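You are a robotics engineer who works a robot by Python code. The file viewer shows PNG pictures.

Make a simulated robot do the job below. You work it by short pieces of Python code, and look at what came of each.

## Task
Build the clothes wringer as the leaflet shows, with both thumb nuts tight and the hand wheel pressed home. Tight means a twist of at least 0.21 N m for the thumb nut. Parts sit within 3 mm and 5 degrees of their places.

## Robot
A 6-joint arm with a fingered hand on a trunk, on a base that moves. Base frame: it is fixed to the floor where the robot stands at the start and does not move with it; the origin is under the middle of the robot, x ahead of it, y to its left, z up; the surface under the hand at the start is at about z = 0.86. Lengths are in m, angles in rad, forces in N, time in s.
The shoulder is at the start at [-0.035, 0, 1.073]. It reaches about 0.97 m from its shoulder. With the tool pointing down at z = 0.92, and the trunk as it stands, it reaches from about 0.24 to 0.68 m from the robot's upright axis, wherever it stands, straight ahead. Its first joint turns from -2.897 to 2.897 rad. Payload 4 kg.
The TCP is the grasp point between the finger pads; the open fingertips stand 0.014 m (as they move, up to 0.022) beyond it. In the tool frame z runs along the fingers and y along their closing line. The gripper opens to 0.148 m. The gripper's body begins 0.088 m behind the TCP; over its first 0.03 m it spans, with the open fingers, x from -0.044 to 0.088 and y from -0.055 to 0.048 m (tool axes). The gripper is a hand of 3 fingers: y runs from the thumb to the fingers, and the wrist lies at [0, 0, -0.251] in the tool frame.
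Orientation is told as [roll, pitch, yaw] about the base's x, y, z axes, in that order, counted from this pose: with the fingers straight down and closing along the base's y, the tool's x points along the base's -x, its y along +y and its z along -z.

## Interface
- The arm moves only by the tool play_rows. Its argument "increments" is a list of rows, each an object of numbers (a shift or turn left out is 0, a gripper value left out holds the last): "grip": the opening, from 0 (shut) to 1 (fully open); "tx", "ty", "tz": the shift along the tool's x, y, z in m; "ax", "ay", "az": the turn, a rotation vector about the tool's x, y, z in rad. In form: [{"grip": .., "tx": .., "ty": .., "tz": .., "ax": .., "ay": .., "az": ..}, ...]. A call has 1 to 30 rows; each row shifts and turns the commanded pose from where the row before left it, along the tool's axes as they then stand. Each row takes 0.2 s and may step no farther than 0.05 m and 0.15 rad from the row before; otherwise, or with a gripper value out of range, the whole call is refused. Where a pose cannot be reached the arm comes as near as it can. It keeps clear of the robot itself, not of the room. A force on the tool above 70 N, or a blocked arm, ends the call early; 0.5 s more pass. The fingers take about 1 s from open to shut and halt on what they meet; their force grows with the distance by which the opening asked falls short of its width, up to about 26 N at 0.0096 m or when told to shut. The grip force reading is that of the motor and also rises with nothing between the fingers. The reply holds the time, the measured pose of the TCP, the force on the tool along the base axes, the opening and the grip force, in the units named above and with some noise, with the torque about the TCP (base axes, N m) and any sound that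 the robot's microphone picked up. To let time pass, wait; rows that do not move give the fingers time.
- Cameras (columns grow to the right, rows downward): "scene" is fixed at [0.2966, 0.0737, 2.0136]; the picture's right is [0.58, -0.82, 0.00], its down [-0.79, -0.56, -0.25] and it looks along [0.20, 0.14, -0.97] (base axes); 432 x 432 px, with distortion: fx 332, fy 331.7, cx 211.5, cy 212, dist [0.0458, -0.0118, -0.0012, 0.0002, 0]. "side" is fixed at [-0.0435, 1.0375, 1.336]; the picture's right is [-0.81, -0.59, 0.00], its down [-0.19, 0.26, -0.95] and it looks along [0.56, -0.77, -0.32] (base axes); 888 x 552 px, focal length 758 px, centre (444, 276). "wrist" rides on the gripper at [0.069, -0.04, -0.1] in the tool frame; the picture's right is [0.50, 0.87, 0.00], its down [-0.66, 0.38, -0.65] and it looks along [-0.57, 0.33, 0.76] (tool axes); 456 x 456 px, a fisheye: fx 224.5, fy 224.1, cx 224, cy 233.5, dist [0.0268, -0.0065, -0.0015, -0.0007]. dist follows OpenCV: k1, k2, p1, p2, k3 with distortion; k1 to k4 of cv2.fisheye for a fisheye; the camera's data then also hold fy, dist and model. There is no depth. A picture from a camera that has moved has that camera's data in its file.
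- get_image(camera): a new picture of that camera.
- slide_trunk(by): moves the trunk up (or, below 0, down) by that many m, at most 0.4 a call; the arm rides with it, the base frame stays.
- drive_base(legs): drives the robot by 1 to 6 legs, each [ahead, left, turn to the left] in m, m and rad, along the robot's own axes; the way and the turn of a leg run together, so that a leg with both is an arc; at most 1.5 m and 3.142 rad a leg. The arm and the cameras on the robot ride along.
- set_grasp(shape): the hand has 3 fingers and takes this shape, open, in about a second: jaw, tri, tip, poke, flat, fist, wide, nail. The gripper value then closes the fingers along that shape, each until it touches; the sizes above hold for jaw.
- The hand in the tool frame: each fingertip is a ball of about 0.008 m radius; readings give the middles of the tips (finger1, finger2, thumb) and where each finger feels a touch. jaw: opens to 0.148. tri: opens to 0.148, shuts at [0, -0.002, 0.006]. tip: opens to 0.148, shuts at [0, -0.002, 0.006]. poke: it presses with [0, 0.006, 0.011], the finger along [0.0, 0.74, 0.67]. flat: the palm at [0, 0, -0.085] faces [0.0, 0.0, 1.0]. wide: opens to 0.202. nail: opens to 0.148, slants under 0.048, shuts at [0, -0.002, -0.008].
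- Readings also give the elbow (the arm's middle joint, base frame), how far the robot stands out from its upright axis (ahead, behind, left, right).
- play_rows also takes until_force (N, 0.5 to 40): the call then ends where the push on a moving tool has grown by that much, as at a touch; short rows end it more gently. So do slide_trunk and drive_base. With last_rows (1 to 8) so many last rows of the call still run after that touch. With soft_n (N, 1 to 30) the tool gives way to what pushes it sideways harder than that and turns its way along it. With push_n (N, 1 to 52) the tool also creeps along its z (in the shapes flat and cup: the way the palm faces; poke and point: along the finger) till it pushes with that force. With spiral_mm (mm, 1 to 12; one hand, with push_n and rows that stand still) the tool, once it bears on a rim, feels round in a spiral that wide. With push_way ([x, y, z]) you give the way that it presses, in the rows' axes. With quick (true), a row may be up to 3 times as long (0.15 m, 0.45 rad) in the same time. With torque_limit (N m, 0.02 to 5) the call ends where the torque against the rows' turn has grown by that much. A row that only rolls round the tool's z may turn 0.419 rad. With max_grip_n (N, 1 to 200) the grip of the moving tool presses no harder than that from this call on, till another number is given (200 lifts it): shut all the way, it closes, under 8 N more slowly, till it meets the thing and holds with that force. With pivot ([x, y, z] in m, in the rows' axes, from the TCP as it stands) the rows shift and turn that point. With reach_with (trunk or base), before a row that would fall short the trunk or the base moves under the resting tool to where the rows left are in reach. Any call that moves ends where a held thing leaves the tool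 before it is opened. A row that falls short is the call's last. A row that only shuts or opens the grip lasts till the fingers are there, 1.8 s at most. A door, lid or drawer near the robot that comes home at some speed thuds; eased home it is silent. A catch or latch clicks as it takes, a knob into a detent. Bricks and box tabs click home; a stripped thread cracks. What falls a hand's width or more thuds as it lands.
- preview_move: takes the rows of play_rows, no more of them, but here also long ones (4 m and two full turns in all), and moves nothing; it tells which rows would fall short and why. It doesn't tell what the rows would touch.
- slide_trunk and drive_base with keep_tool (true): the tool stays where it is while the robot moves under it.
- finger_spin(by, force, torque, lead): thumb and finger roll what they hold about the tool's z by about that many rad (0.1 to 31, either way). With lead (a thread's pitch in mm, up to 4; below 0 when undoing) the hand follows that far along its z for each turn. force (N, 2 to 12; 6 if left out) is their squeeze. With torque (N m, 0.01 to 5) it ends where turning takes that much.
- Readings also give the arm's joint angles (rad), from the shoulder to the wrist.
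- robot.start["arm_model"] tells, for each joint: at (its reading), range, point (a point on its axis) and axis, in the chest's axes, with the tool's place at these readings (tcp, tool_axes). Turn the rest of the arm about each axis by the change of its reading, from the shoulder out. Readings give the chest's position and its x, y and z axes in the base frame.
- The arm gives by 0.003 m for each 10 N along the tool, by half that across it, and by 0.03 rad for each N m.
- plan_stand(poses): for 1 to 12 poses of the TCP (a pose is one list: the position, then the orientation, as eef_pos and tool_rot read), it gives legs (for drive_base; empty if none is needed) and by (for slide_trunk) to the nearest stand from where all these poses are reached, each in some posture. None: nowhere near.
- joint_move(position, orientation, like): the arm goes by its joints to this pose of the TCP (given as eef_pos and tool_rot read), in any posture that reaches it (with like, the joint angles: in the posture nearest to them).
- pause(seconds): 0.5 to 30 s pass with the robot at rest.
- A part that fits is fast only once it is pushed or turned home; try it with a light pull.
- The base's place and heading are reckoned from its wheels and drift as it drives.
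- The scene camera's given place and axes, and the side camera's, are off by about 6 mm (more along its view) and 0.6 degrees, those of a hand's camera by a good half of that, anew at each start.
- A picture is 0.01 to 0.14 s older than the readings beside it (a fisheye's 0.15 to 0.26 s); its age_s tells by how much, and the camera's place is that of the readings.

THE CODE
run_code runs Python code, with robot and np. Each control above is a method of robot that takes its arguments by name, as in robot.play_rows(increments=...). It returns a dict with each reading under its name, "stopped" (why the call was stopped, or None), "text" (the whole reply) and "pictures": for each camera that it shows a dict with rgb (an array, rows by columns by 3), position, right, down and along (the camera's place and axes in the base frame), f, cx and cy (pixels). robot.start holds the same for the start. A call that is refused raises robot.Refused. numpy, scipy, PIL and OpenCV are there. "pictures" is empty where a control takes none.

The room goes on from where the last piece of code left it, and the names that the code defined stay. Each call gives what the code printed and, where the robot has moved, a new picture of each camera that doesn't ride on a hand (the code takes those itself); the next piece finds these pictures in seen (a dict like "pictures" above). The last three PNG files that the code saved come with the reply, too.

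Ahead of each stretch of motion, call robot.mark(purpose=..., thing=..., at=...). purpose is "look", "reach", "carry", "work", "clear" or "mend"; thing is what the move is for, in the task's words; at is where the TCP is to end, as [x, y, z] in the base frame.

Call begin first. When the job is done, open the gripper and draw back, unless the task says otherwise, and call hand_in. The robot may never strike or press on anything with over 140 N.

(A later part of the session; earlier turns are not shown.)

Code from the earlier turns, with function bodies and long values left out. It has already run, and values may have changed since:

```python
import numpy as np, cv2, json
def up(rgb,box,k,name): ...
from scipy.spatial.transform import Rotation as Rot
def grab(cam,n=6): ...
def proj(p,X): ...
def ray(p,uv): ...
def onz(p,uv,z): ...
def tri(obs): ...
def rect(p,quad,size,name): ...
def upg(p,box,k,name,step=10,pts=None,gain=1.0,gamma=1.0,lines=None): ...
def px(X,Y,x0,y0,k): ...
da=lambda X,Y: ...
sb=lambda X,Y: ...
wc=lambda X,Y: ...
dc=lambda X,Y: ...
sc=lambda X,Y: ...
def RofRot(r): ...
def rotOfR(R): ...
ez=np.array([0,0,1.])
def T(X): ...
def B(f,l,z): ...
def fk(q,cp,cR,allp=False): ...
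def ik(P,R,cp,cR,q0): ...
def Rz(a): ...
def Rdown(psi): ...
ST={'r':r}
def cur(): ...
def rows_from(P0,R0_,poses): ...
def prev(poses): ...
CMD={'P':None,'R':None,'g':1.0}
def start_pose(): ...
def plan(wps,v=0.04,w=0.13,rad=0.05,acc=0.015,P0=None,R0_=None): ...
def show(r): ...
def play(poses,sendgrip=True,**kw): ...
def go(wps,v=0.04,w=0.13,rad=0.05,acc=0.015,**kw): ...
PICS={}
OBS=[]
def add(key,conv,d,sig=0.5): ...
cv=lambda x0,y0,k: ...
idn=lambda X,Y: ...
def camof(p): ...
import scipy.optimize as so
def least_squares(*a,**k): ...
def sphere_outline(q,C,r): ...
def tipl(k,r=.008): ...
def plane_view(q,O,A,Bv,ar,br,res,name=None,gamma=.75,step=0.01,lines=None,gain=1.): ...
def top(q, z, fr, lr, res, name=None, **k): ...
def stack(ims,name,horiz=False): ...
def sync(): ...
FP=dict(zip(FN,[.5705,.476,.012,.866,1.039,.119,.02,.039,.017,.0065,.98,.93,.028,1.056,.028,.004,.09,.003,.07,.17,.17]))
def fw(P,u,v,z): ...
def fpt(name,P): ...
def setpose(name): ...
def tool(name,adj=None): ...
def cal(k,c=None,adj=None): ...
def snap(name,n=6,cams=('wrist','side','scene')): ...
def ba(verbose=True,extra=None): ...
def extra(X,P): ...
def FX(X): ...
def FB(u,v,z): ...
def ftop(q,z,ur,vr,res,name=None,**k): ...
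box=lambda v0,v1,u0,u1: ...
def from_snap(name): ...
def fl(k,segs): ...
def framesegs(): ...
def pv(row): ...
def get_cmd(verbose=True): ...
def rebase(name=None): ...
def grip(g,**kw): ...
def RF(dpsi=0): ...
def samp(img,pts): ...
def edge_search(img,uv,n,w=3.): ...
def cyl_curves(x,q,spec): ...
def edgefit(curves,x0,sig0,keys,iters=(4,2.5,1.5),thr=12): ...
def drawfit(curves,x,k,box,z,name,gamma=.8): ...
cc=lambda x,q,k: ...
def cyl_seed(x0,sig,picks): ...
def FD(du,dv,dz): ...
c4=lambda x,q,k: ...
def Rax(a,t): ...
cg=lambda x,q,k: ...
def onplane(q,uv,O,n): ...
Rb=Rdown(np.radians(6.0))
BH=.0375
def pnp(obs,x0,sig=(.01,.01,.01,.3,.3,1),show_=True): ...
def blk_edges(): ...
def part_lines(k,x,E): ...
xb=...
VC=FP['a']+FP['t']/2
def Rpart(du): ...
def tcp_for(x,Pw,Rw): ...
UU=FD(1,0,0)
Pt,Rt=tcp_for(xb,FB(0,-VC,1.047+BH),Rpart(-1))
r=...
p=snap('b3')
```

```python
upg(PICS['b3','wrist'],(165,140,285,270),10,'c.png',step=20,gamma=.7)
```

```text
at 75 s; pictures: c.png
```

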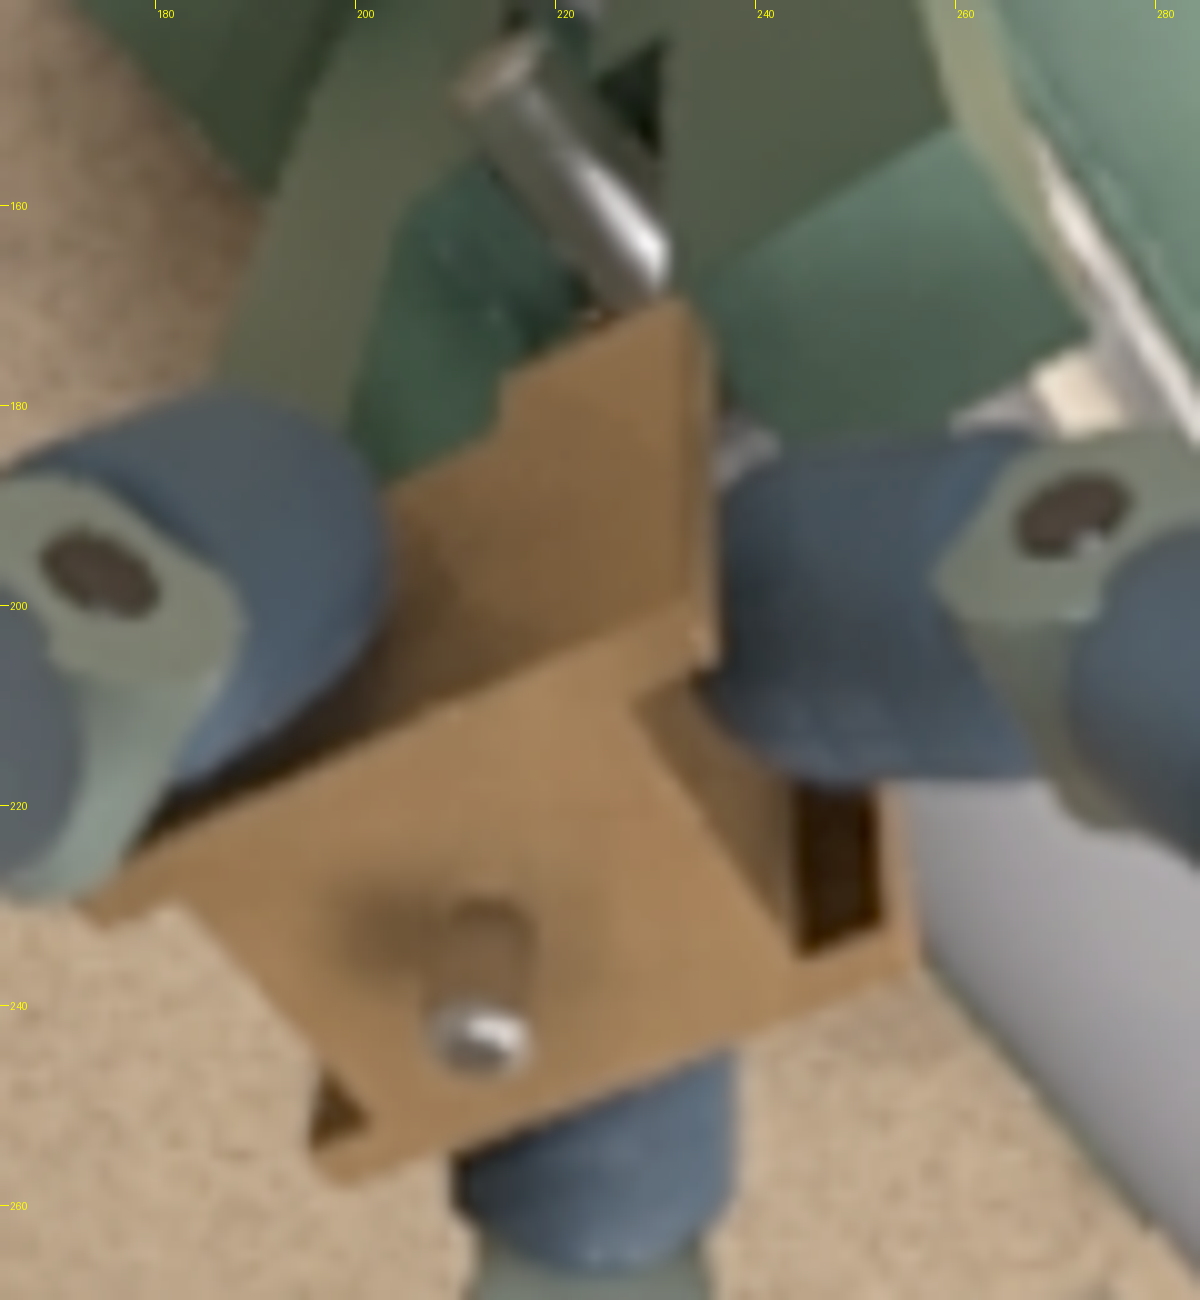

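```python
k=('b3','wrist');cw=cv(165,140,10);cd=cv(310,210,11)
add(k,cw,{'F:-W,-a-t,zt':(955,128),'F:-W,-a,zt':(1090,335),'F:-w1,-a-t,zs':(668,37),'F:w1,-a-t,zs':(405,208),'T:b3b':(1072,515),'T:b3d':(100,573)},.5)
add(k,cv(120,90,6),{'F:-W,-a-t,zb':(762,104),'F:pw,-pr,zb':(302,280),'T:b3a':(1199,742)},.5)
add(('b3','side'),cd,{'T:b3a':(976,402),'T:b3b':(836,675)},.5)
OBS[:]=[o for o in OBS if o[1] not in('T:b3a','T:b3b')]  # far sides of the pins differ
ba(verbose=False,extra=extra)
ow={(21,14.3,0):(925,972),(15,10.2,0):(800,960),(15,-10.2,0):(630,707),(21,-10.2,0):(718,666),(21,-14.3,0):(690,598),(-21,-10.2,0):(100,935),(-15,-10.2,0):(178,903),(-21,14.3,0):(340,1192),(-21,10.2,0):(305,1155),(-15,10.2,0):(372,1126),(0,0,-9):(480,1043),(21,-14.3,37.5):(678,292),(6.5,-14.3,37.5):(503,378),(6.5,-14.3,31.5):(497,432)}
od={(-21,14.3,0):(255,578),(21,14.3,0):(605,648),(21,10.2,0):(638,638),(21,14.3,37.5):(608,1027),(21,10.2,37.5):(641,1017),(21,-14.3,0):(787,572),(21,-14.3,37.5):(795,933),(-21,-14.3,0):(437,503),(0,0,-9):(522,478),(6.5,14.3,37.5):(508,1003)}
x3w=pnp([(k,cw,ow)],xb)
x3=pnp([(k,cw,ow),(('b3','side'),cd,od)],xb)
def part_world(name,x,pt=(0,0,0)):
    P,R=tool(name);Rp=R@Rot.from_euler('xyz',x[3:]).as_matrix();return P+R@x[:3]+Rp@np.array(pt),Rp
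for x in (x3w,x3):
    Pw,Rw=part_world('b3',x,(0,0,BH));print('bottom',FX(Pw)-[0,-VC,0],'rot err',np.degrees(T(Rot.from_matrix(Rw@Rpart(-1).T).as_rotvec())).round(1))
upg(PICS[k],(165,140,285,270),9,'c.png',step=20,gamma=.7,lines=part_lines(k,x3,blk_edges())+fl(k,framesegs()))
upg(PICS['b3','side'],(315,245,405,325),13,'b.png',gamma=.7,lines=part_lines(('b3','side'),x3,blk_edges())+fl(('b3','side'),framesegs()))
```

```text
rms 0.76
wrist [ 1.4 -1.5 -3.  -6.3 -1.7  2.8] sd [0.3 1.7 2.  1.1 1.  1. ]
side [10.   5.5  0.3 -4.2 -6.5 -1.3] sd [1.1 2.5 1.6 0.9 1.  1.1]
scene [-6.4  3.1  6.6  3.2 -3.9 -6.7] sd [4.2 3.7 2.8 3.3 3.4 1.2]
cf=567.4(0.4) cl=477.8(0.4) yaw=19.0(1.1) zb=867.8(2.6) zt=1039.0(2.6) a=118.1(0.2) t=19.1(0.2) W=39.5(0.2) w1=15.8(0.1) w2=6.6(0.1) zs=980.1(2.6) z0=926.1(2.6) sf=28.1(0.3) zst=1057.9(2.6) ri=29.8(0.4) rw=3.9(0.7) rl=89.0(0.4) rh=4.5(0.6) pw=73.3(0.4) pl=167.0(2.0) pr=167.8(0.6)
  big ('c3', 'side') T:cam [-0.2  1.4]
  big ('g2', 'wrist') bar_LF [-1.2 -0.3]
  big ('s1', 'wrist') bar_RF [ 0.1 -1.5]
  big ('t3', 'side') T:cam [-0.   1.2]
  big ('t4', 'wrist') F:-W,a,zt [-1.3  0.2]
  big ('t4', 'wrist') blk2_pin [-0.3 -1.6]
  big ('t7', 'wrist') F:-w2,-a-t,z0 [-1.3 -0.4]
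pos [-4.1 -3.4 -3.5] deg [-0.7  2.4 29.8] sd [0.4 0.2 0.6] [0.6 0.5 0.5] 
 res [ 0.  -0.5  0.2 -0.2 -0.4 -0.1  0.8 -0.4 -0.2  0.6  0.1  1.   0.1  0.6
 -0.5 -0.1 -0.7 -0.2  0.3 -0.2 -0.3 -0.1  1.5 -0.1  0.   0.8 -0.1 -0.3]
pos [-5.7 -2.5 -1.1] deg [-0.4  1.7 30.6] sd [0.2 0.2 0.2] [0.6 0.4 0.4] 
 res [-1.  -0.8 -0.5 -0.6 -0.1  0.1  0.9 -0.   0.1  1.1  0.9  0.6  0.9  0.3
 -0.6 -0.8 -0.6 -0.8  0.3 -0.9  0.1 -0.7  0.9  1.1 -0.3  1.7 -0.3  0.5
  0.4 -0.1  1.   0.1  0.2 -0.   1.3 -0.6  0.6 -0.9 -0.2 -0.1 -0.5 -0.
 -0.2 -0.  -0.1  0.7 -0.8 -1. ]
bottom [ 0.0015 -0.0009  1.0486] rot err [ 0.7 -0.1 -6. ]
bottom [0.0032 0.0004 1.0463] rot err [ 0.4 -0.8 -6.8]
at 75 s; pictures: c.png, b.png
```

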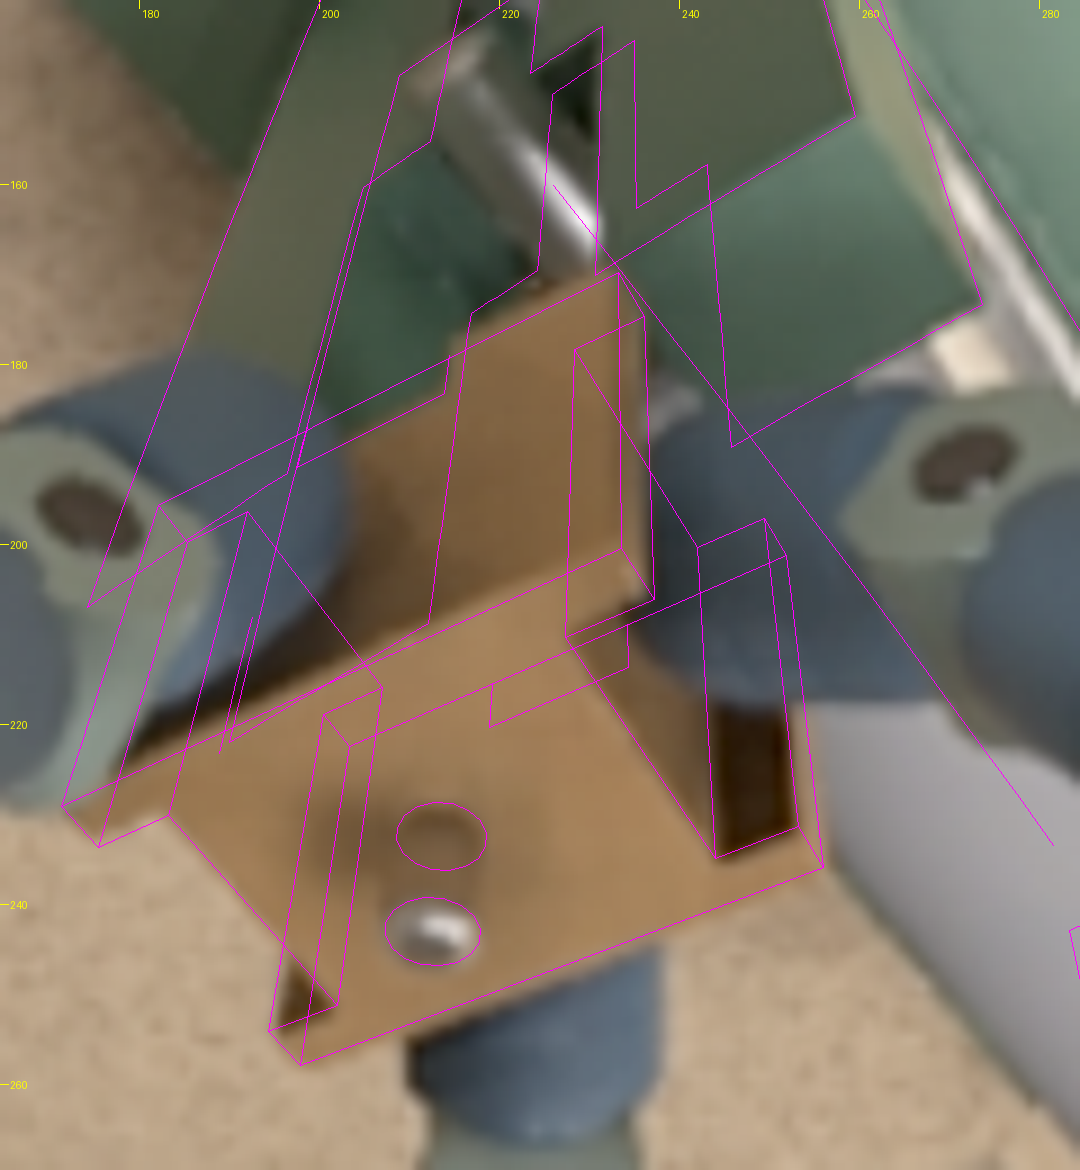

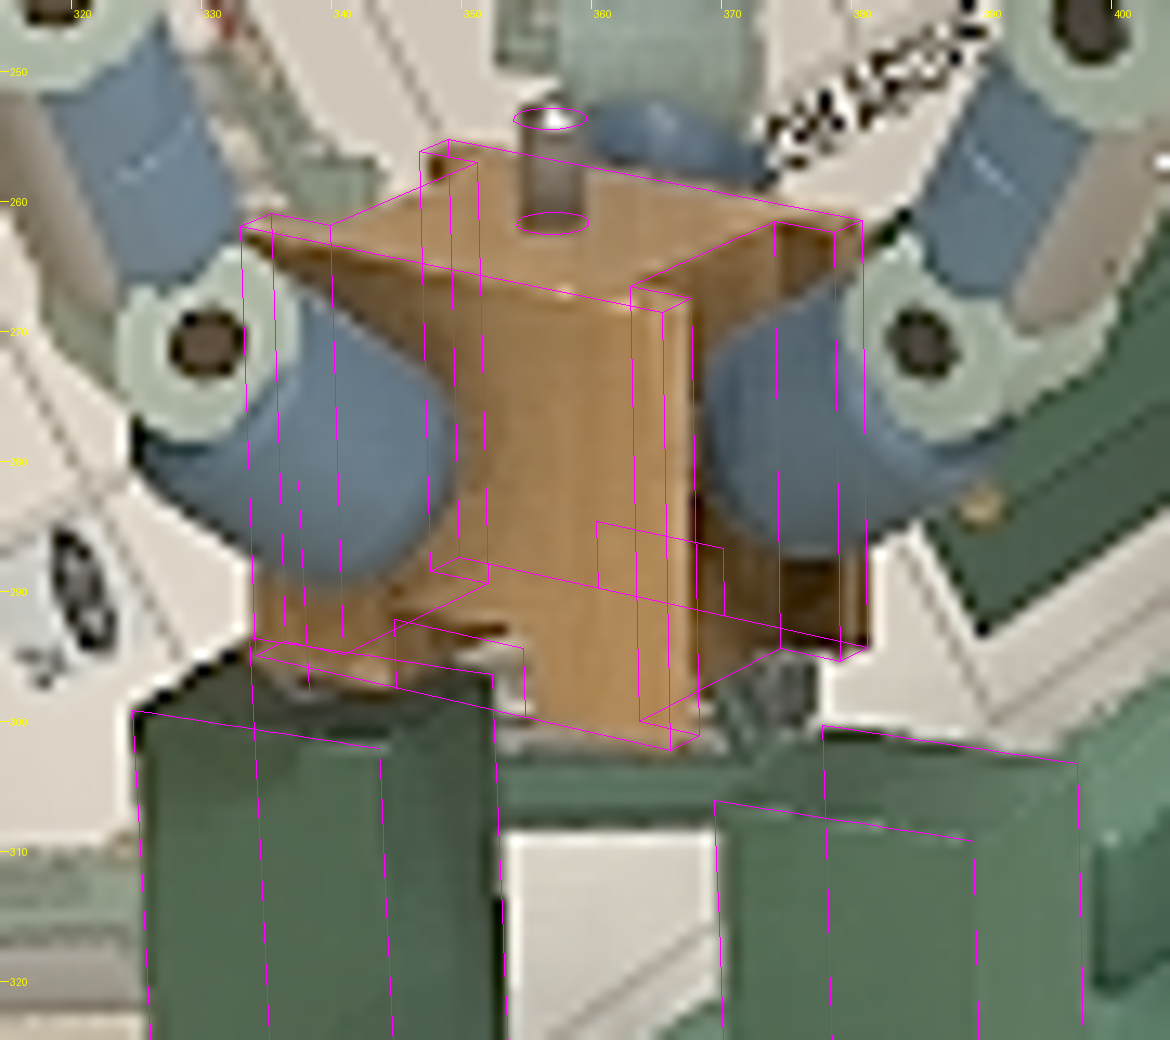

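```python
def corr(name,x,pt,Pw,Rw,frac=1.):
    """commanded pose that brings the part's point pt to Pw with axes Rw"""
    Pc,Rc_=CMD['P'],CMD['R'];Pm,Rm=tool(name);Pp,Rp=part_world(name,x,pt)
    dR=Rot.from_rotvec(frac*Rot.from_matrix(Rw@Rp.T).as_rotvec()).as_matrix() if Rw is not None else np.eye(3)
    return Pc+(Pw+dR@(Pm-Pp)-Pm),dR@Rc_
x3[5]=np.radians(30.3);x3[4]=np.radians(2.0)
Pn,Rn=corr('b3',x3,(0,0,BH),FB(0,-VC,1.0425),Rpart(-1))
r=go([(Pn,Rn,None)],v=.01,w=.05,acc=.004)
p=snap('b4');rebase('b4');print(FX(tool('b4')[0]))
k=('b4','wrist')
Pw,Rw=part_world('b4',x3,(0,0,BH));print('bottom',FX(Pw)-[0,-VC,0],'rot err',np.degrees(T(Rot.from_matrix(Rw@Rpart(-1).T).as_rotvec())).round(1))
upg(PICS[k],(165,140,285,270),10,'c.png',step=20,gamma=.7)
upg(PICS['b4','side'],(315,245,405,325),13,'b.png',gamma=.7)
upg(PICS[k],(165,140,285,270),9,'a.png',step=20,gamma=.7,lines=part_lines(k,x3,blk_edges())+fl(k,framesegs()))
```

```text
t 76.6 stopped None TCP(flz) [0.5638 0.3487 1.0763] rot [-1.26 -1.66 31.65] F(flz) [ 0.7 -0.1 -0.4] M [ 0.01  -0.002  0.02 ]
   opening: 0.0321 | grasp_force: 12.2 | fingertips: [[0.0133, 0.0077, 0.0016], [-0.0204, 0.012, 0.0052], [0.0004, -0.0231, 0.0048]] | touch: [[0.0074, 0.0039, 0.0022], [-0.0183, 0.0064, 0.0047], [-0.0027, -0.0183, 0.0051]] | joint angles: [-0.66, 0.126, 0.0, 1.698, -0.138, 1.159, -1.45] | joints allow a turn about the tool's z of: [4.363, -1.571] | trunk [-0.225, 0.092]
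b4 pose [0.5639 0.3494 1.0771] [-1.27 -1.62 31.7 ]
cmd [0.5641 0.3493 1.0766] [-1.34 -1.48 31.52] fit 0.0007
  measured-commanded [-0.1  0.1  0.5] [ 0.14 -0.08  0.18]
[-0.0059 -0.1283  1.0771]
bottom [0.0003 0.0003 1.0409] rot err [ 0.1 -0.   0.3]
at 77 s; pictures: scene, side, c.png, b.png, a.png
```

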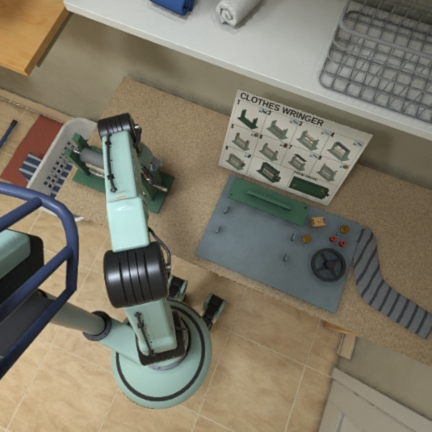

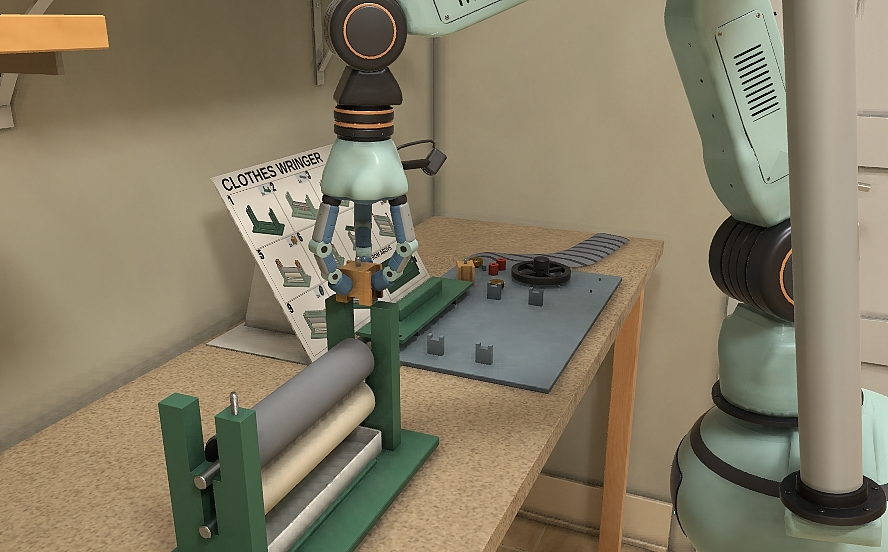

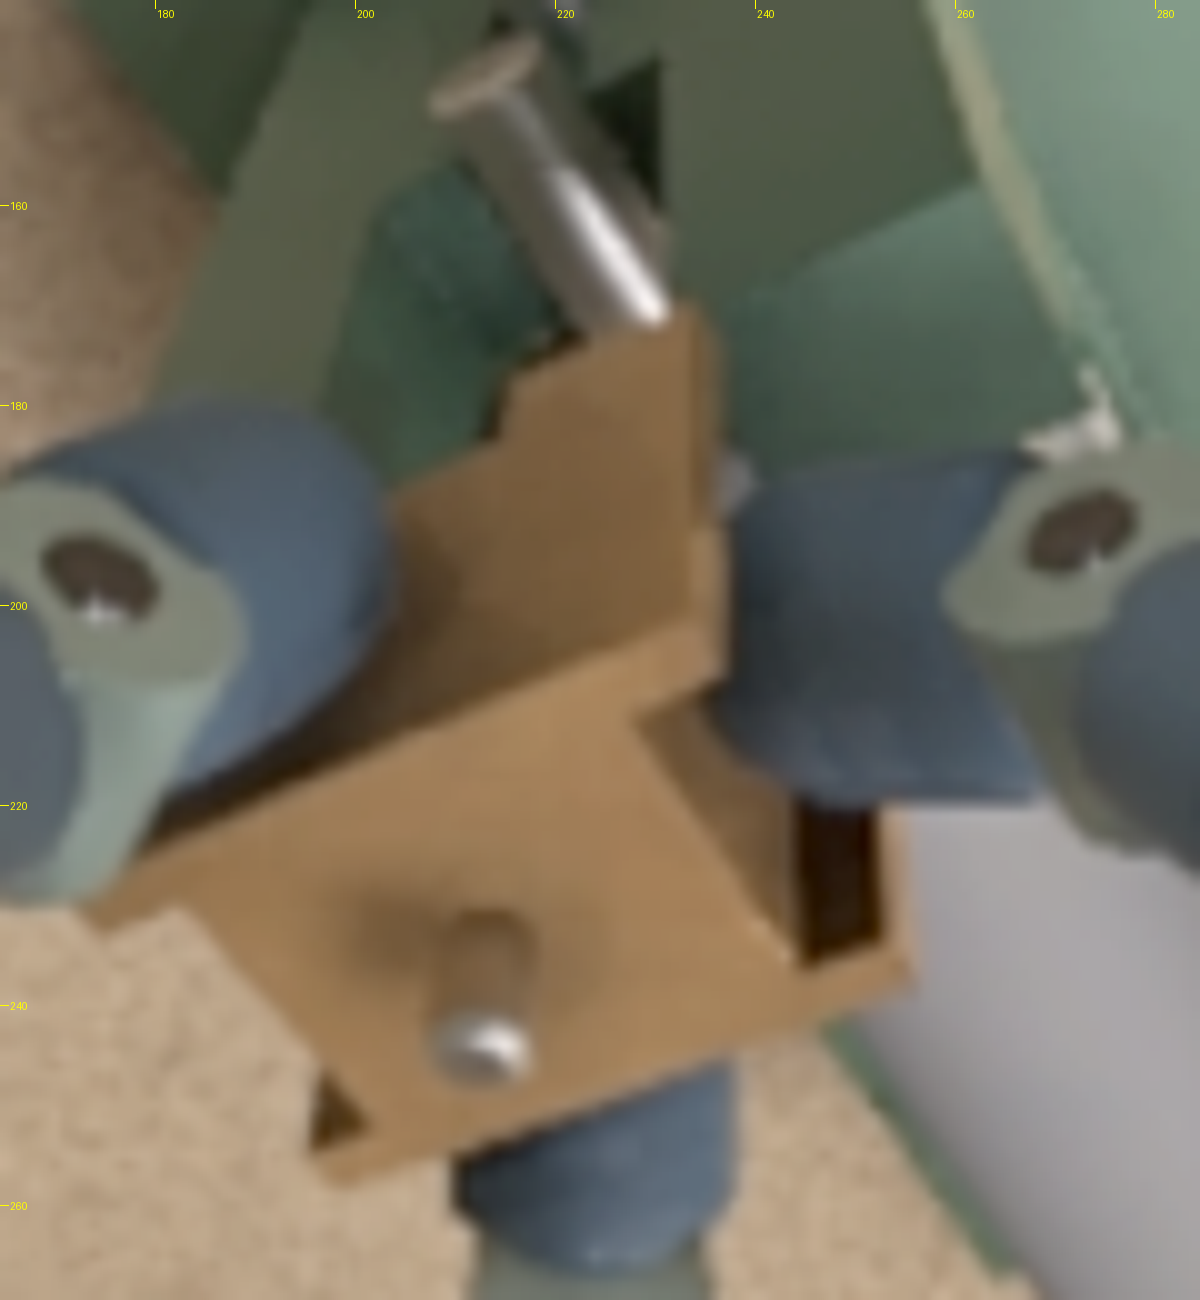

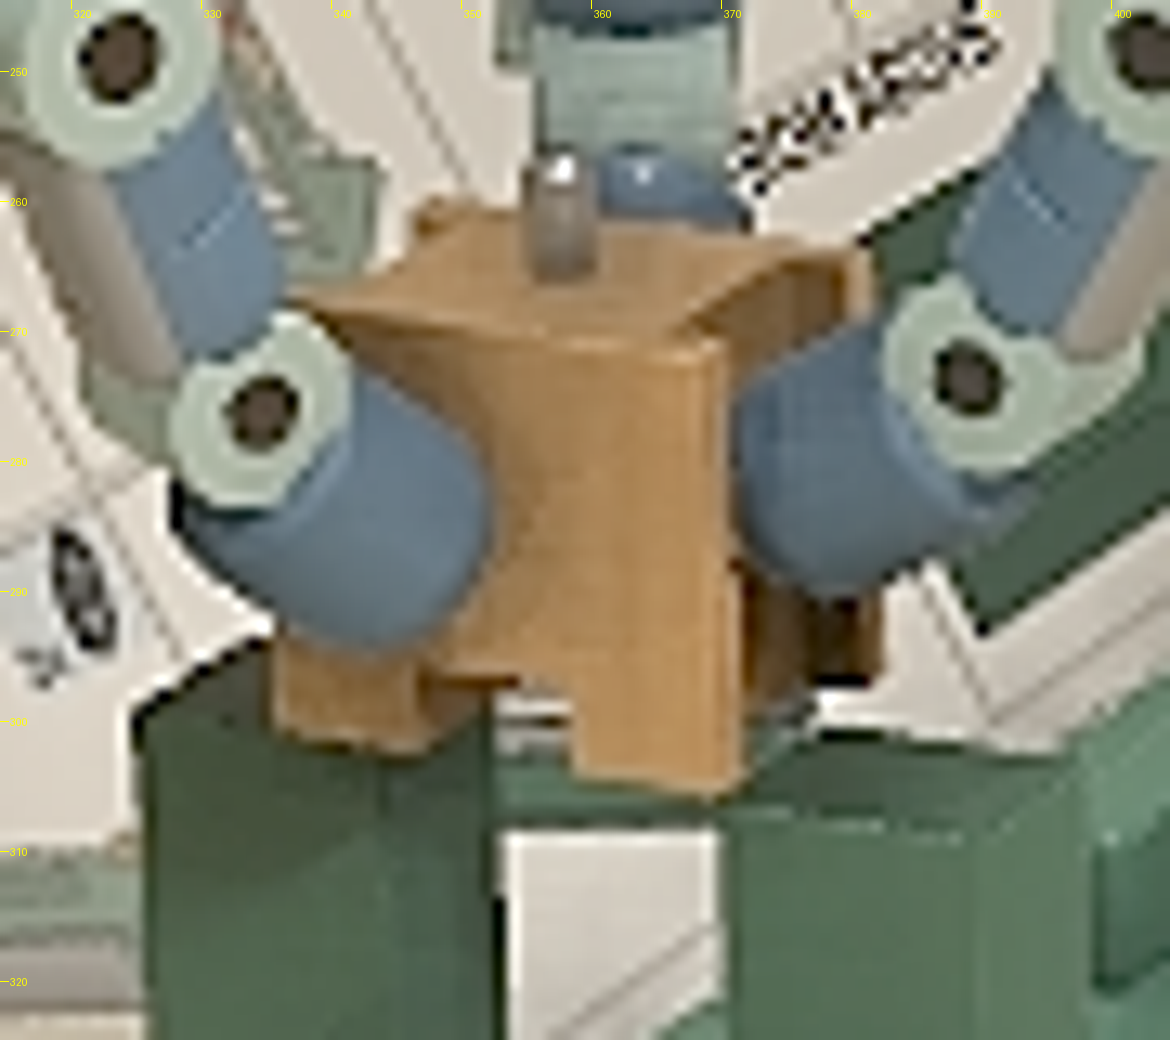

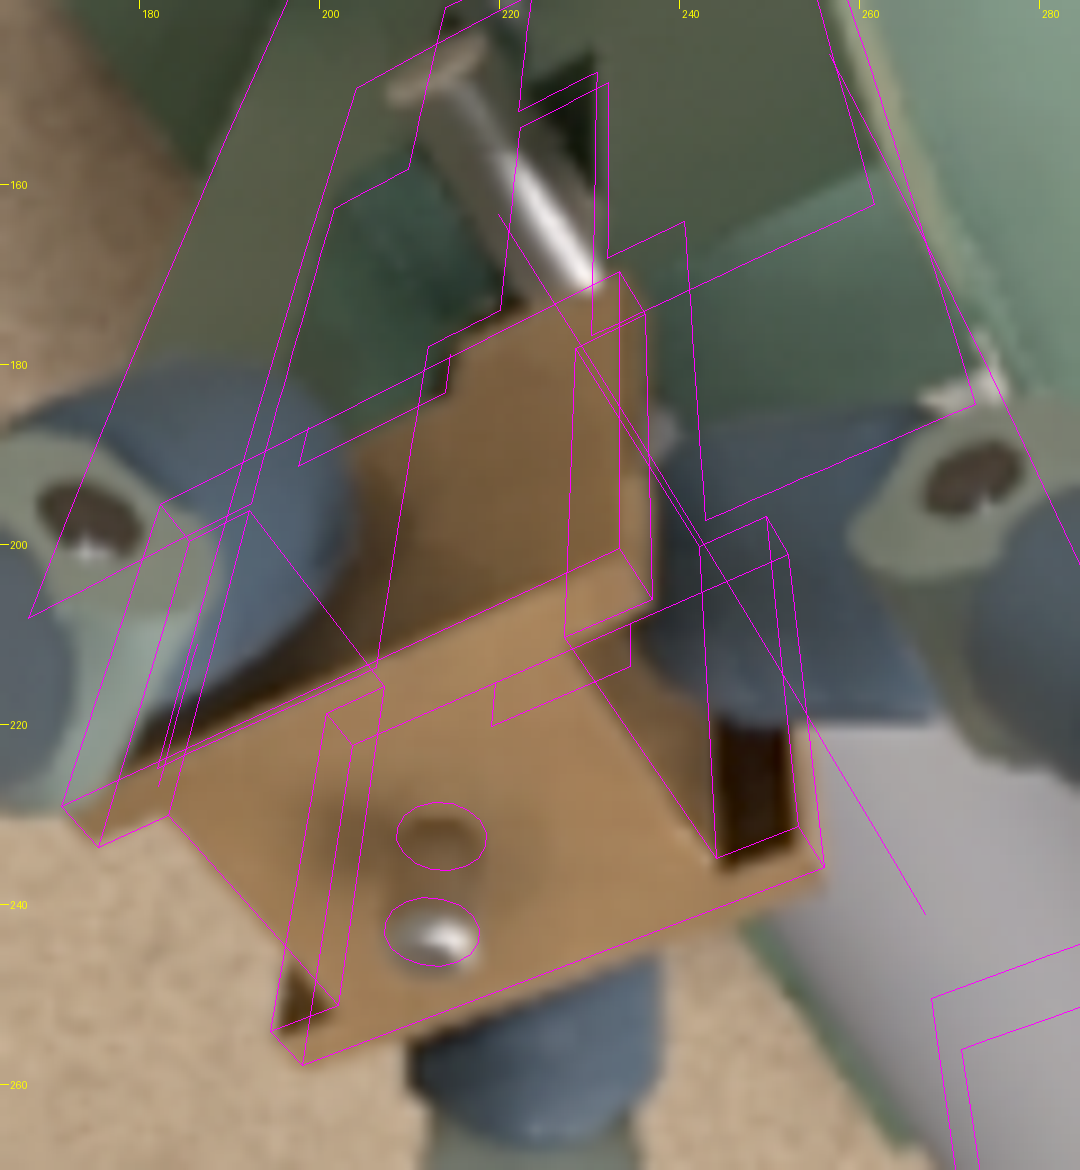

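```python
def settle(t=.5):
    r=robot.pause(seconds=t);ST['r']=r;show(r);return r
settle()
p=snap('b5');rebase('b5');print(FX(tool('b5')[0]))
k=('b5','wrist')
upg(PICS[k],(165,140,285,270),10,'c.png',step=20,gamma=.7)
upg(PICS['b5','side'],(315,245,405,325),13,'b.png',gamma=.7,lines=part_lines(('b5','side'),x3,blk_edges()))
upg(PICS[k],(165,140,285,270),9,'a.png',step=20,gamma=.7,lines=part_lines(k,x3,blk_edges())+fl(k,framesegs()))
```

```text
t 77.1 stopped None TCP(flz) [0.5638 0.3487 1.0763] rot [-1.26 -1.66 31.65] F(flz) [-0.   0.4  0.7] M [0. 0. 0.]
   mean force: [-0.34, -0.28, -0.05] | opening: 0.0321 | grasp_force: 11.6 | fingertips: [[0.0133, 0.0077, 0.0016], [-0.0204, 0.012, 0.0052], [0.0004, -0.0231, 0.0048]] | touch: [[0.0072, 0.0039, 0.0022], [-0.0174, 0.0067, 0.0052], [-0.0033, -0.0182, 0.0047]] | joint angles: [-0.66, 0.126, 0.0, 1.698, -0.138, 1.159, -1.45] | trunk [-0.225, 0.092]
b5 pose [0.564  0.3493 1.0771] [-1.27 -1.62 31.67]
cmd [0.5641 0.3493 1.0766] [-1.34 -1.48 31.52] fit 0.0007
  measured-commanded [-0.1 -0.   0.5] [ 0.14 -0.07  0.15]
[-0.0058 -0.1284  1.0771]
at 77 s; pictures: scene, side, c.png, b.png, a.png
```

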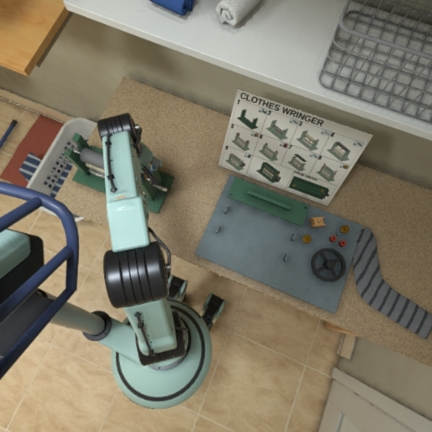

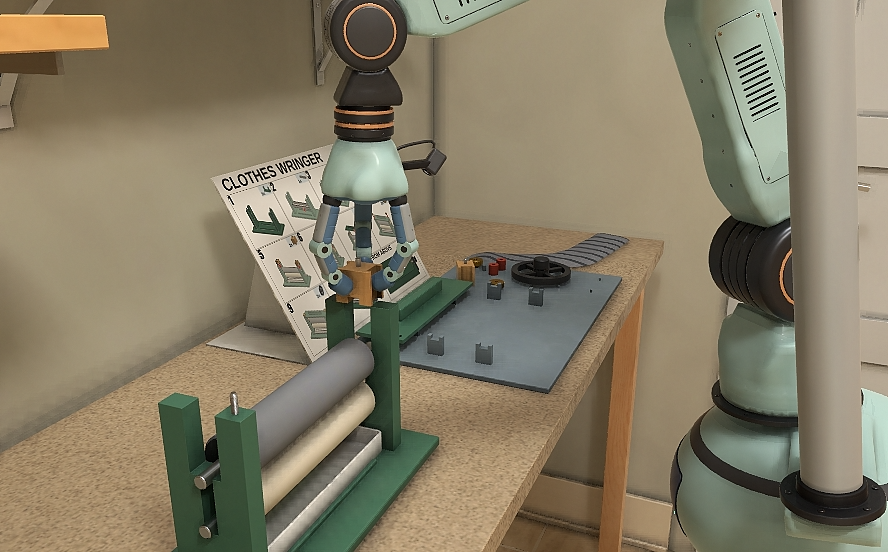

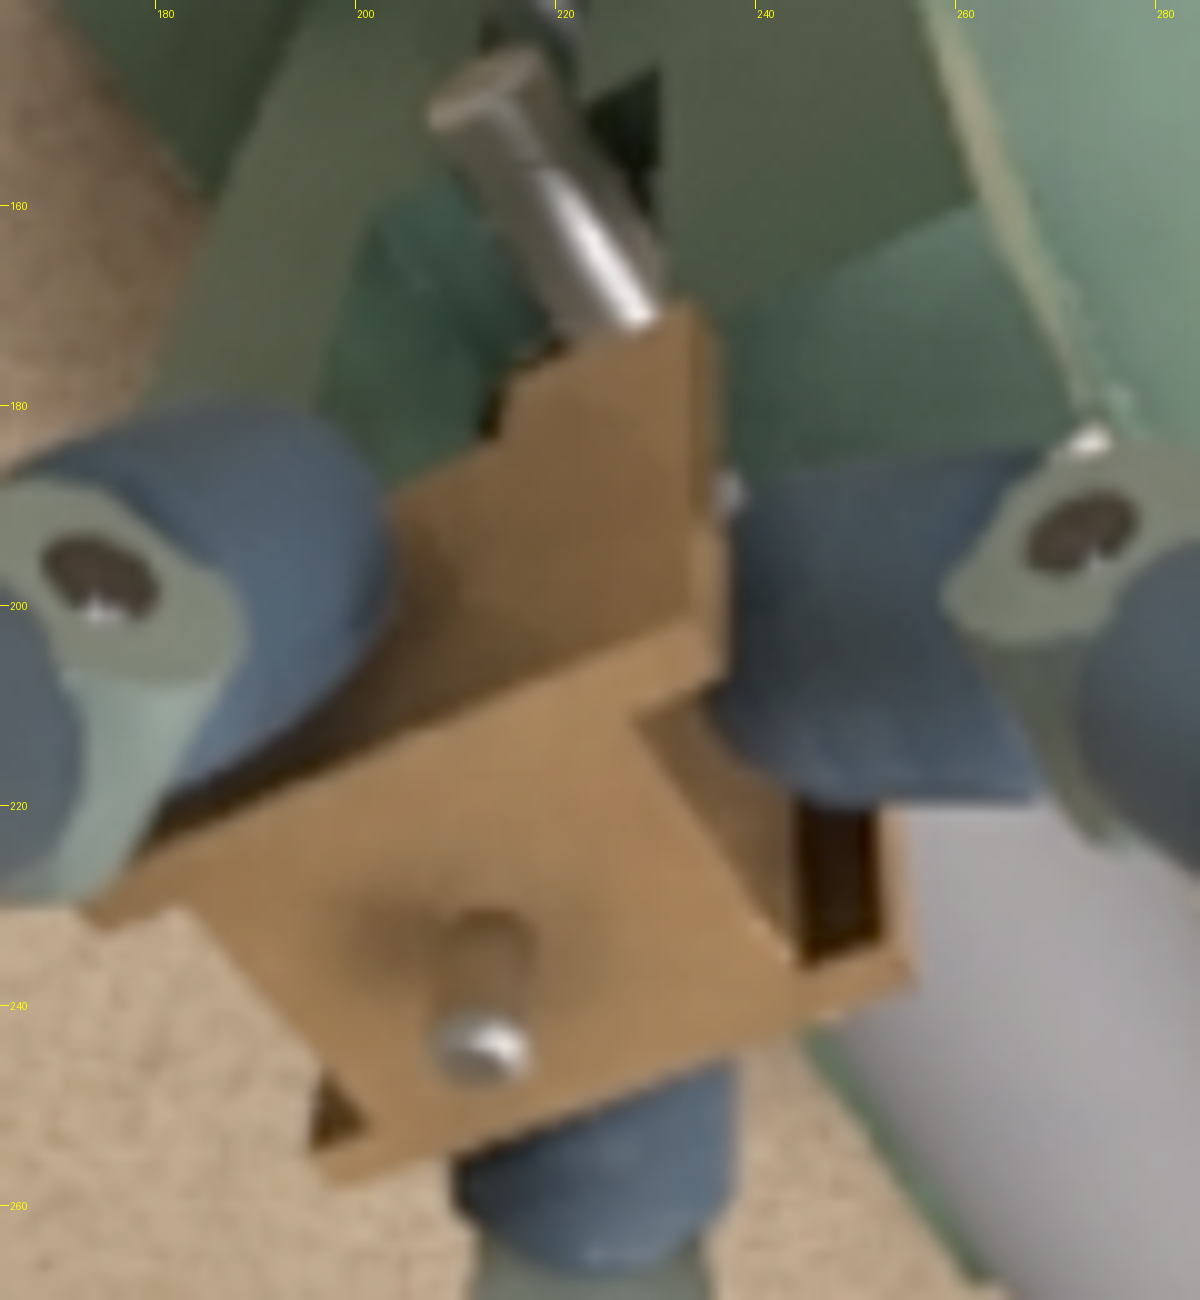

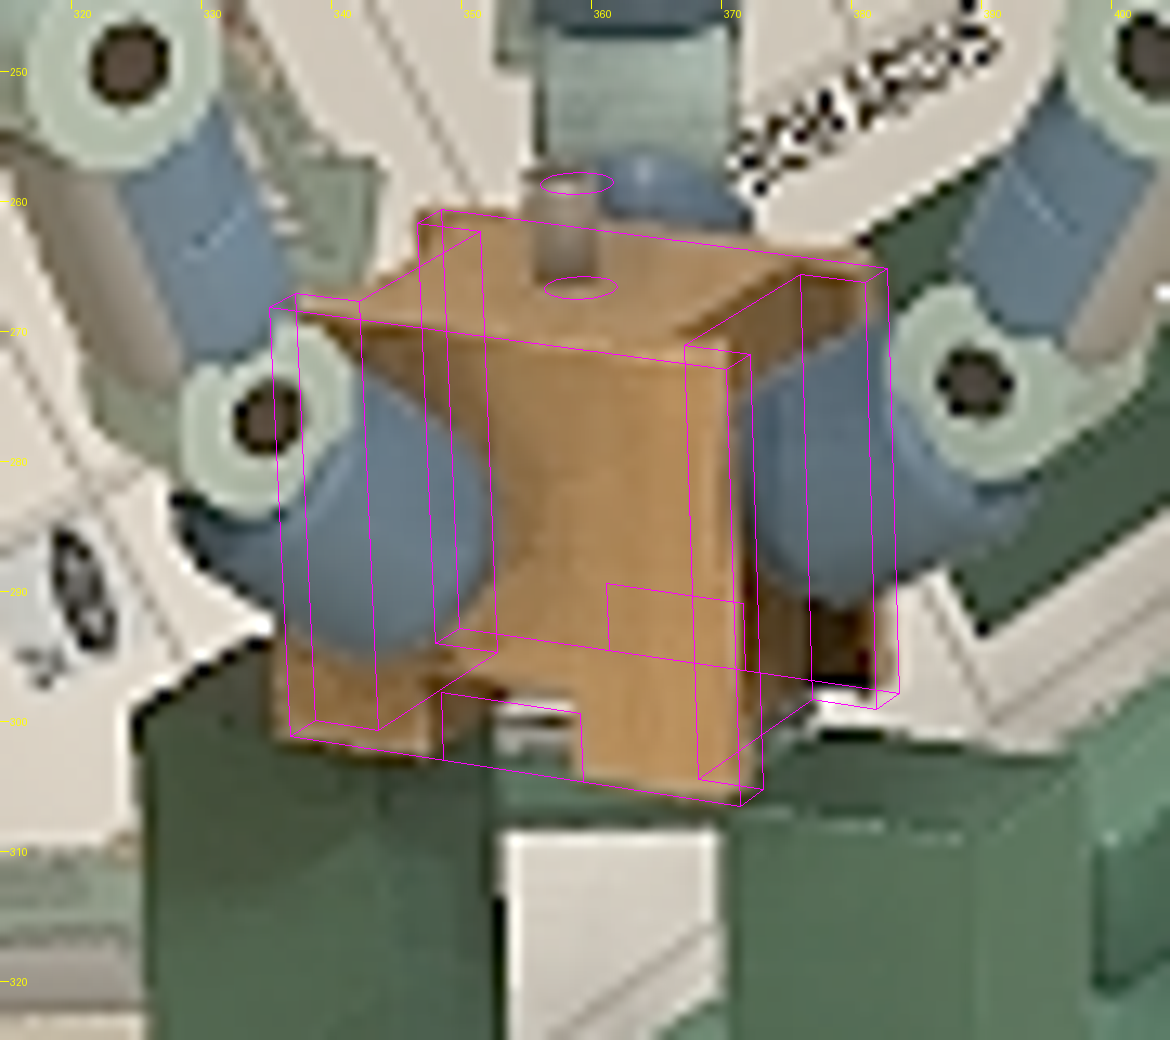

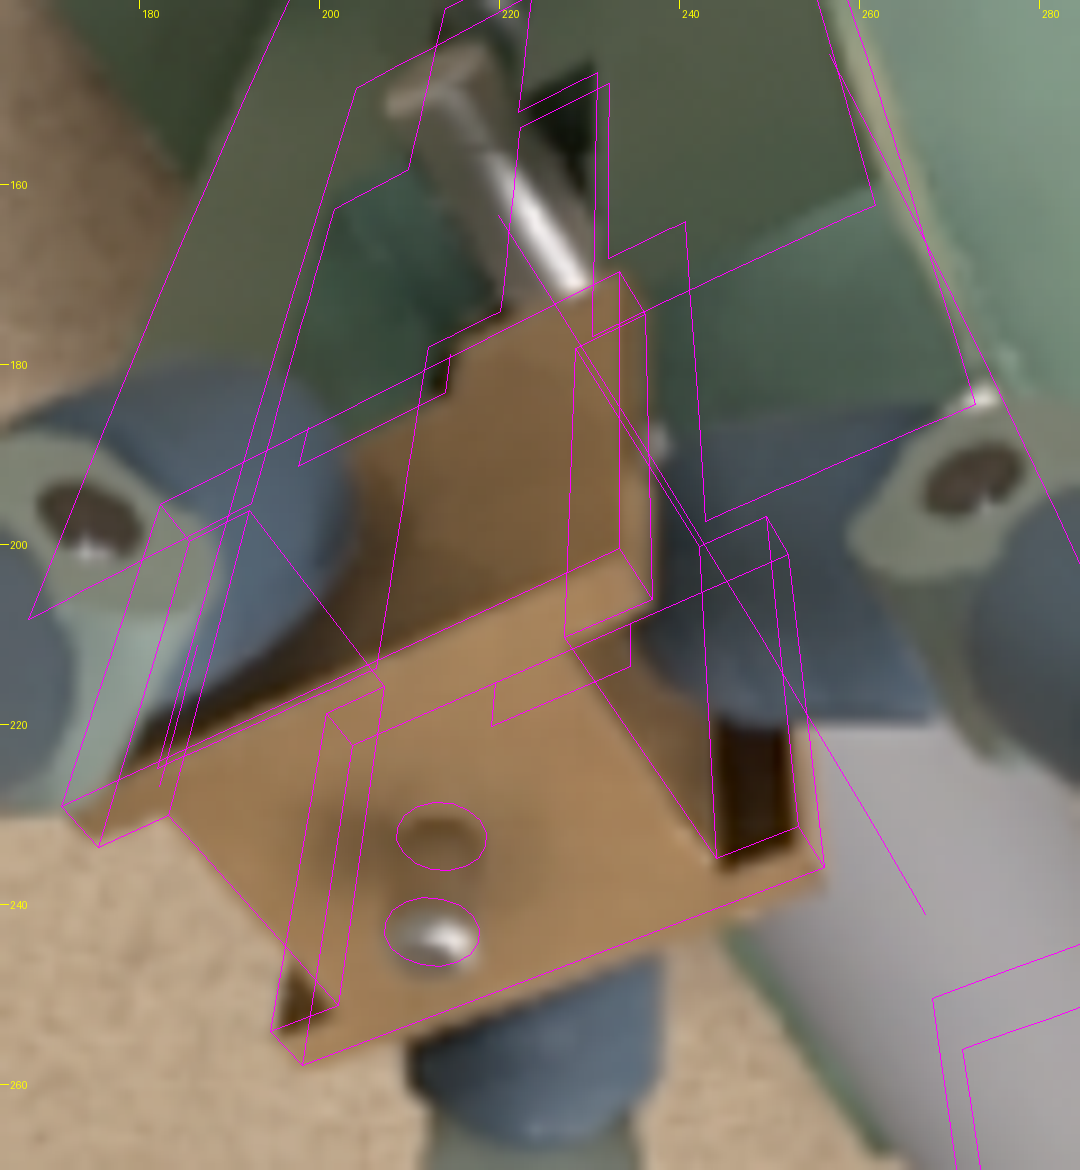

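```python
k=('b5','wrist');kd=('b5','side');cw=cv(165,140,10);cd=cv(315,245,13)
add(k,cw,{'F:-W,-a-t,zt':(973,206),'F:-w1,-a-t,zs':(662,62),'F:w1,-a-t,zs':(375,215),'F:-w2,-a-t,zs':(585,105)},.5)
upg(PICS[k],(130,70,320,180),7,'a.png',step=20,gamma=.7,lines=fl(k,framesegs()))
ow={(21,14.3,0):(920,990),(15,10.2,0):(802,972),(15,-10.2,0):(633,720),(21,-10.2,0):(727,683),(21,-14.3,0):(694,615),(-21,-10.2,0):(100,937),(-15,-10.2,0):(178,906),(-21,14.3,0):(340,1192),(-21,10.2,0):(305,1155),(-15,10.2,0):(372,1126),(0,0,-9):(482,1052),(21,-14.3,37.5):(690,296),(6.5,-14.3,37.5):(510,380),(6.5,-14.3,31.5):(500,437)}
od={(21,14.3,0):(710,360),(21,14.3,37.5):(725,802),(21,10.2,37.5):(750,785),(21,-14.3,0):(870,257),(21,-14.3,37.5):(888,680),(-21,-14.3,0):(440,205),(0,0,-9):(566,177),(6.5,14.3,37.5):(577,778),(6.5,14.3,31.5):(575,698),(-6.5,14.3,37.5):(430,758),(-21,14.3,37.5):(277,738)}
```

```text
at 77 s; pictures: a.png
```

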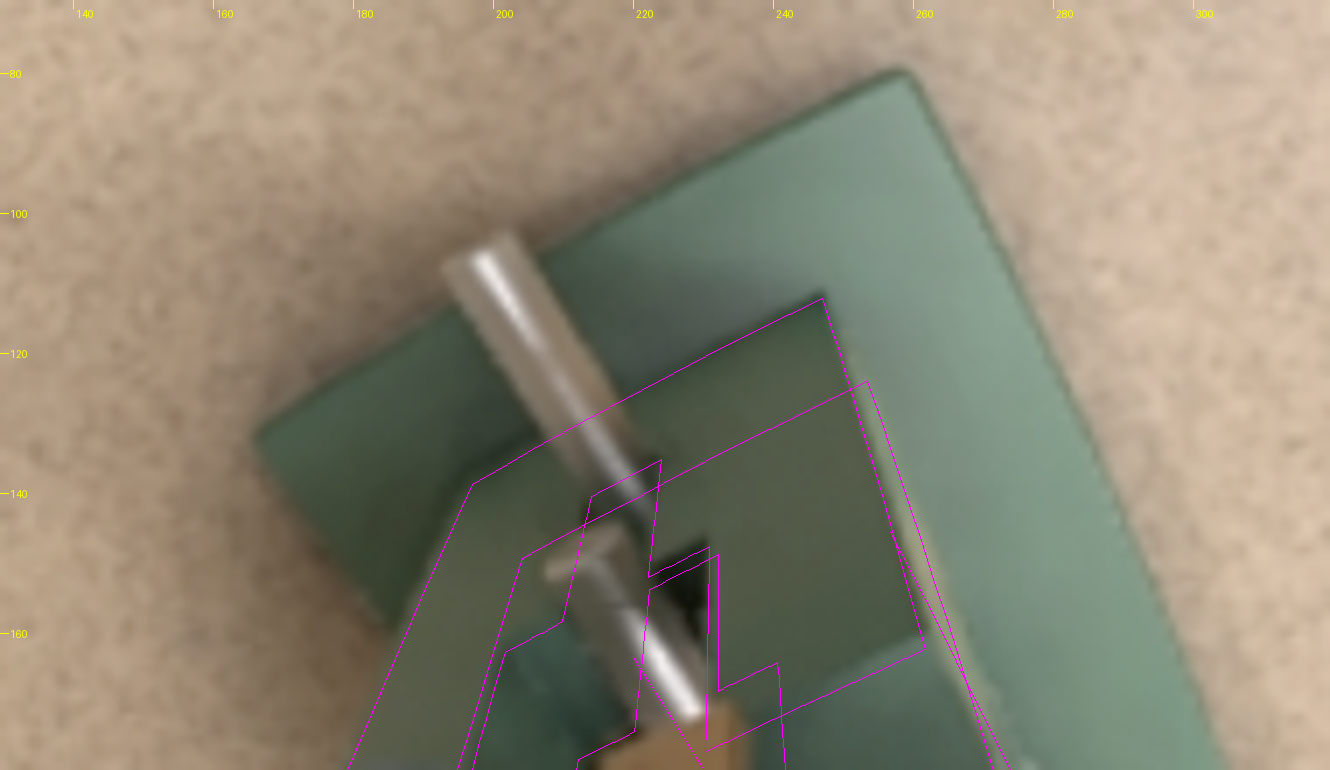

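```python
add(k,cv(130,70,7),{'F:-W,-a-t,zb':(823,291),'F:pw,-pr,zb':(250,437),'F:-pw,-pr,zb':(905,66),'F:W,-a-t,zb':(470,478)},.5)
ba(verbose=False,extra=extra)
print(FX(tool('b5')[0]))
# free block sizes
def sub(m,d): return [np.sign(m[0])*{21:d[0],15:d[2],6.5:.0065,0:0}[abs(m[0])],np.sign(m[1])*{14.3:d[1],10.2:d[3],0:0}[abs(m[1])],{0:0,37.5:d[4],31.5:d[4]-.006,-9:-d[5]}[m[2]]]
d0=np.array([.021,.0143,.015,.0102,.0375,.009])
Z=[(cal(k),ow,cw),(cal(kd),od,cd)]
def res(y):
    x=y[:6];R=Rot.from_euler('xyz',x[3:]).as_matrix()
    return np.concatenate([(proj(q,q['tcp']+(np.array([sub(m,y[6:]) for m in o])@R.T+x[:3])@q['R'].T)-np.array([c(*v) for v in o.values()])).ravel()/.5 for q,o,c in Z]+[(y[6:]-d0)/.001])
o=so.least_squares(res,np.r_[x3,d0],loss='soft_l1',x_scale=.001);print(o.x[:3]*1000,np.degrees(o.x[3:6]),o.x[6:]*1000,(o.fun*.5).round(1))
x5=o.x[:6];BD=o.x[6:]
Pw,Rw=part_world('b5',x5,(0,0,BD[4]));print('bottom',FX(Pw)-[0,-VC,0],'rot err',np.degrees(T(Rot.from_matrix(Rw@Rpart(-1).T).as_rotvec())).round(1))
```

```text
rms 0.76
wrist [ 1.3 -1.3 -2.7 -6.3 -1.8  2.8] sd [0.3 1.7 1.9 1.1 1.  1. ]
side [10.2  5.5  0.8 -4.2 -6.6 -1.5] sd [1.1 2.5 1.6 0.9 1.  1.1]
scene [-6.   3.1  7.   3.1 -4.  -6.8] sd [4.2 3.7 2.7 3.3 3.4 1.2]
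cf=567.4(0.3) cl=477.4(0.3) yaw=19.2(1.1) zb=867.7(2.6) zt=1038.9(2.5) a=118.1(0.2) t=19.1(0.2) W=39.5(0.1) w1=15.7(0.1) w2=6.7(0.1) zs=980.0(2.5) z0=926.0(2.6) sf=28.0(0.3) zst=1057.8(2.5) ri=29.8(0.4) rw=3.9(0.7) rl=89.0(0.4) rh=4.5(0.6) pw=73.3(0.4) pl=167.0(2.0) pr=168.5(0.5)
  big ('c3', 'side') T:cam [-0.2  1.4]
  big ('g2', 'wrist') bar_LF [-1.2 -0.3]
  big ('s1', 'wrist') bar_RF [ 0.1 -1.5]
  big ('t1', 'side') F:-pw,-pr,zb [-0.1 -1.4]
  big ('t3', 'side') T:cam [-0.   1.2]
  big ('t4', 'wrist') F:-W,a,zt [-1.3  0.2]
  big ('t4', 'wrist') blk2_pin [-0.3 -1.6]
  big ('t7', 'wrist') F:-w2,-a-t,z0 [-1.3 -0.5]
[-0.0054 -0.1273  1.0774]
[-6.0067 -2.3217 -1.9499] [ 0.1083  2.9114 31.1477] [20.8492 14.8722 15.1866 10.6294 37.7368  9.0394] [ 0.  -0.2  0.2  0.1  0.  -0.3  0.  -0.5 -0.4  0.5  0.7  0.2  0.3  0.1
 -0.1 -0.1 -0.2 -0.3  0.3  0.1 -0.2 -0.3  0.5  0.2 -0.3  0.6 -0.  -0.7
 -0.6 -0.  -0.  -0.1 -0.  -0.2  0.4 -0.3  0.5  0.1 -0.3 -0.4 -0.5 -0.3
 -0.5 -0.  -0.7  0.9  0.1 -0.   0.3 -0.1 -0.1  0.3  0.1  0.2  0.1  0. ]
bottom [0.0003 0.0013 1.0418] rot err [-0.3  0.9 -0.6]
at 77 s; pictures: none, as the robot has not moved
```

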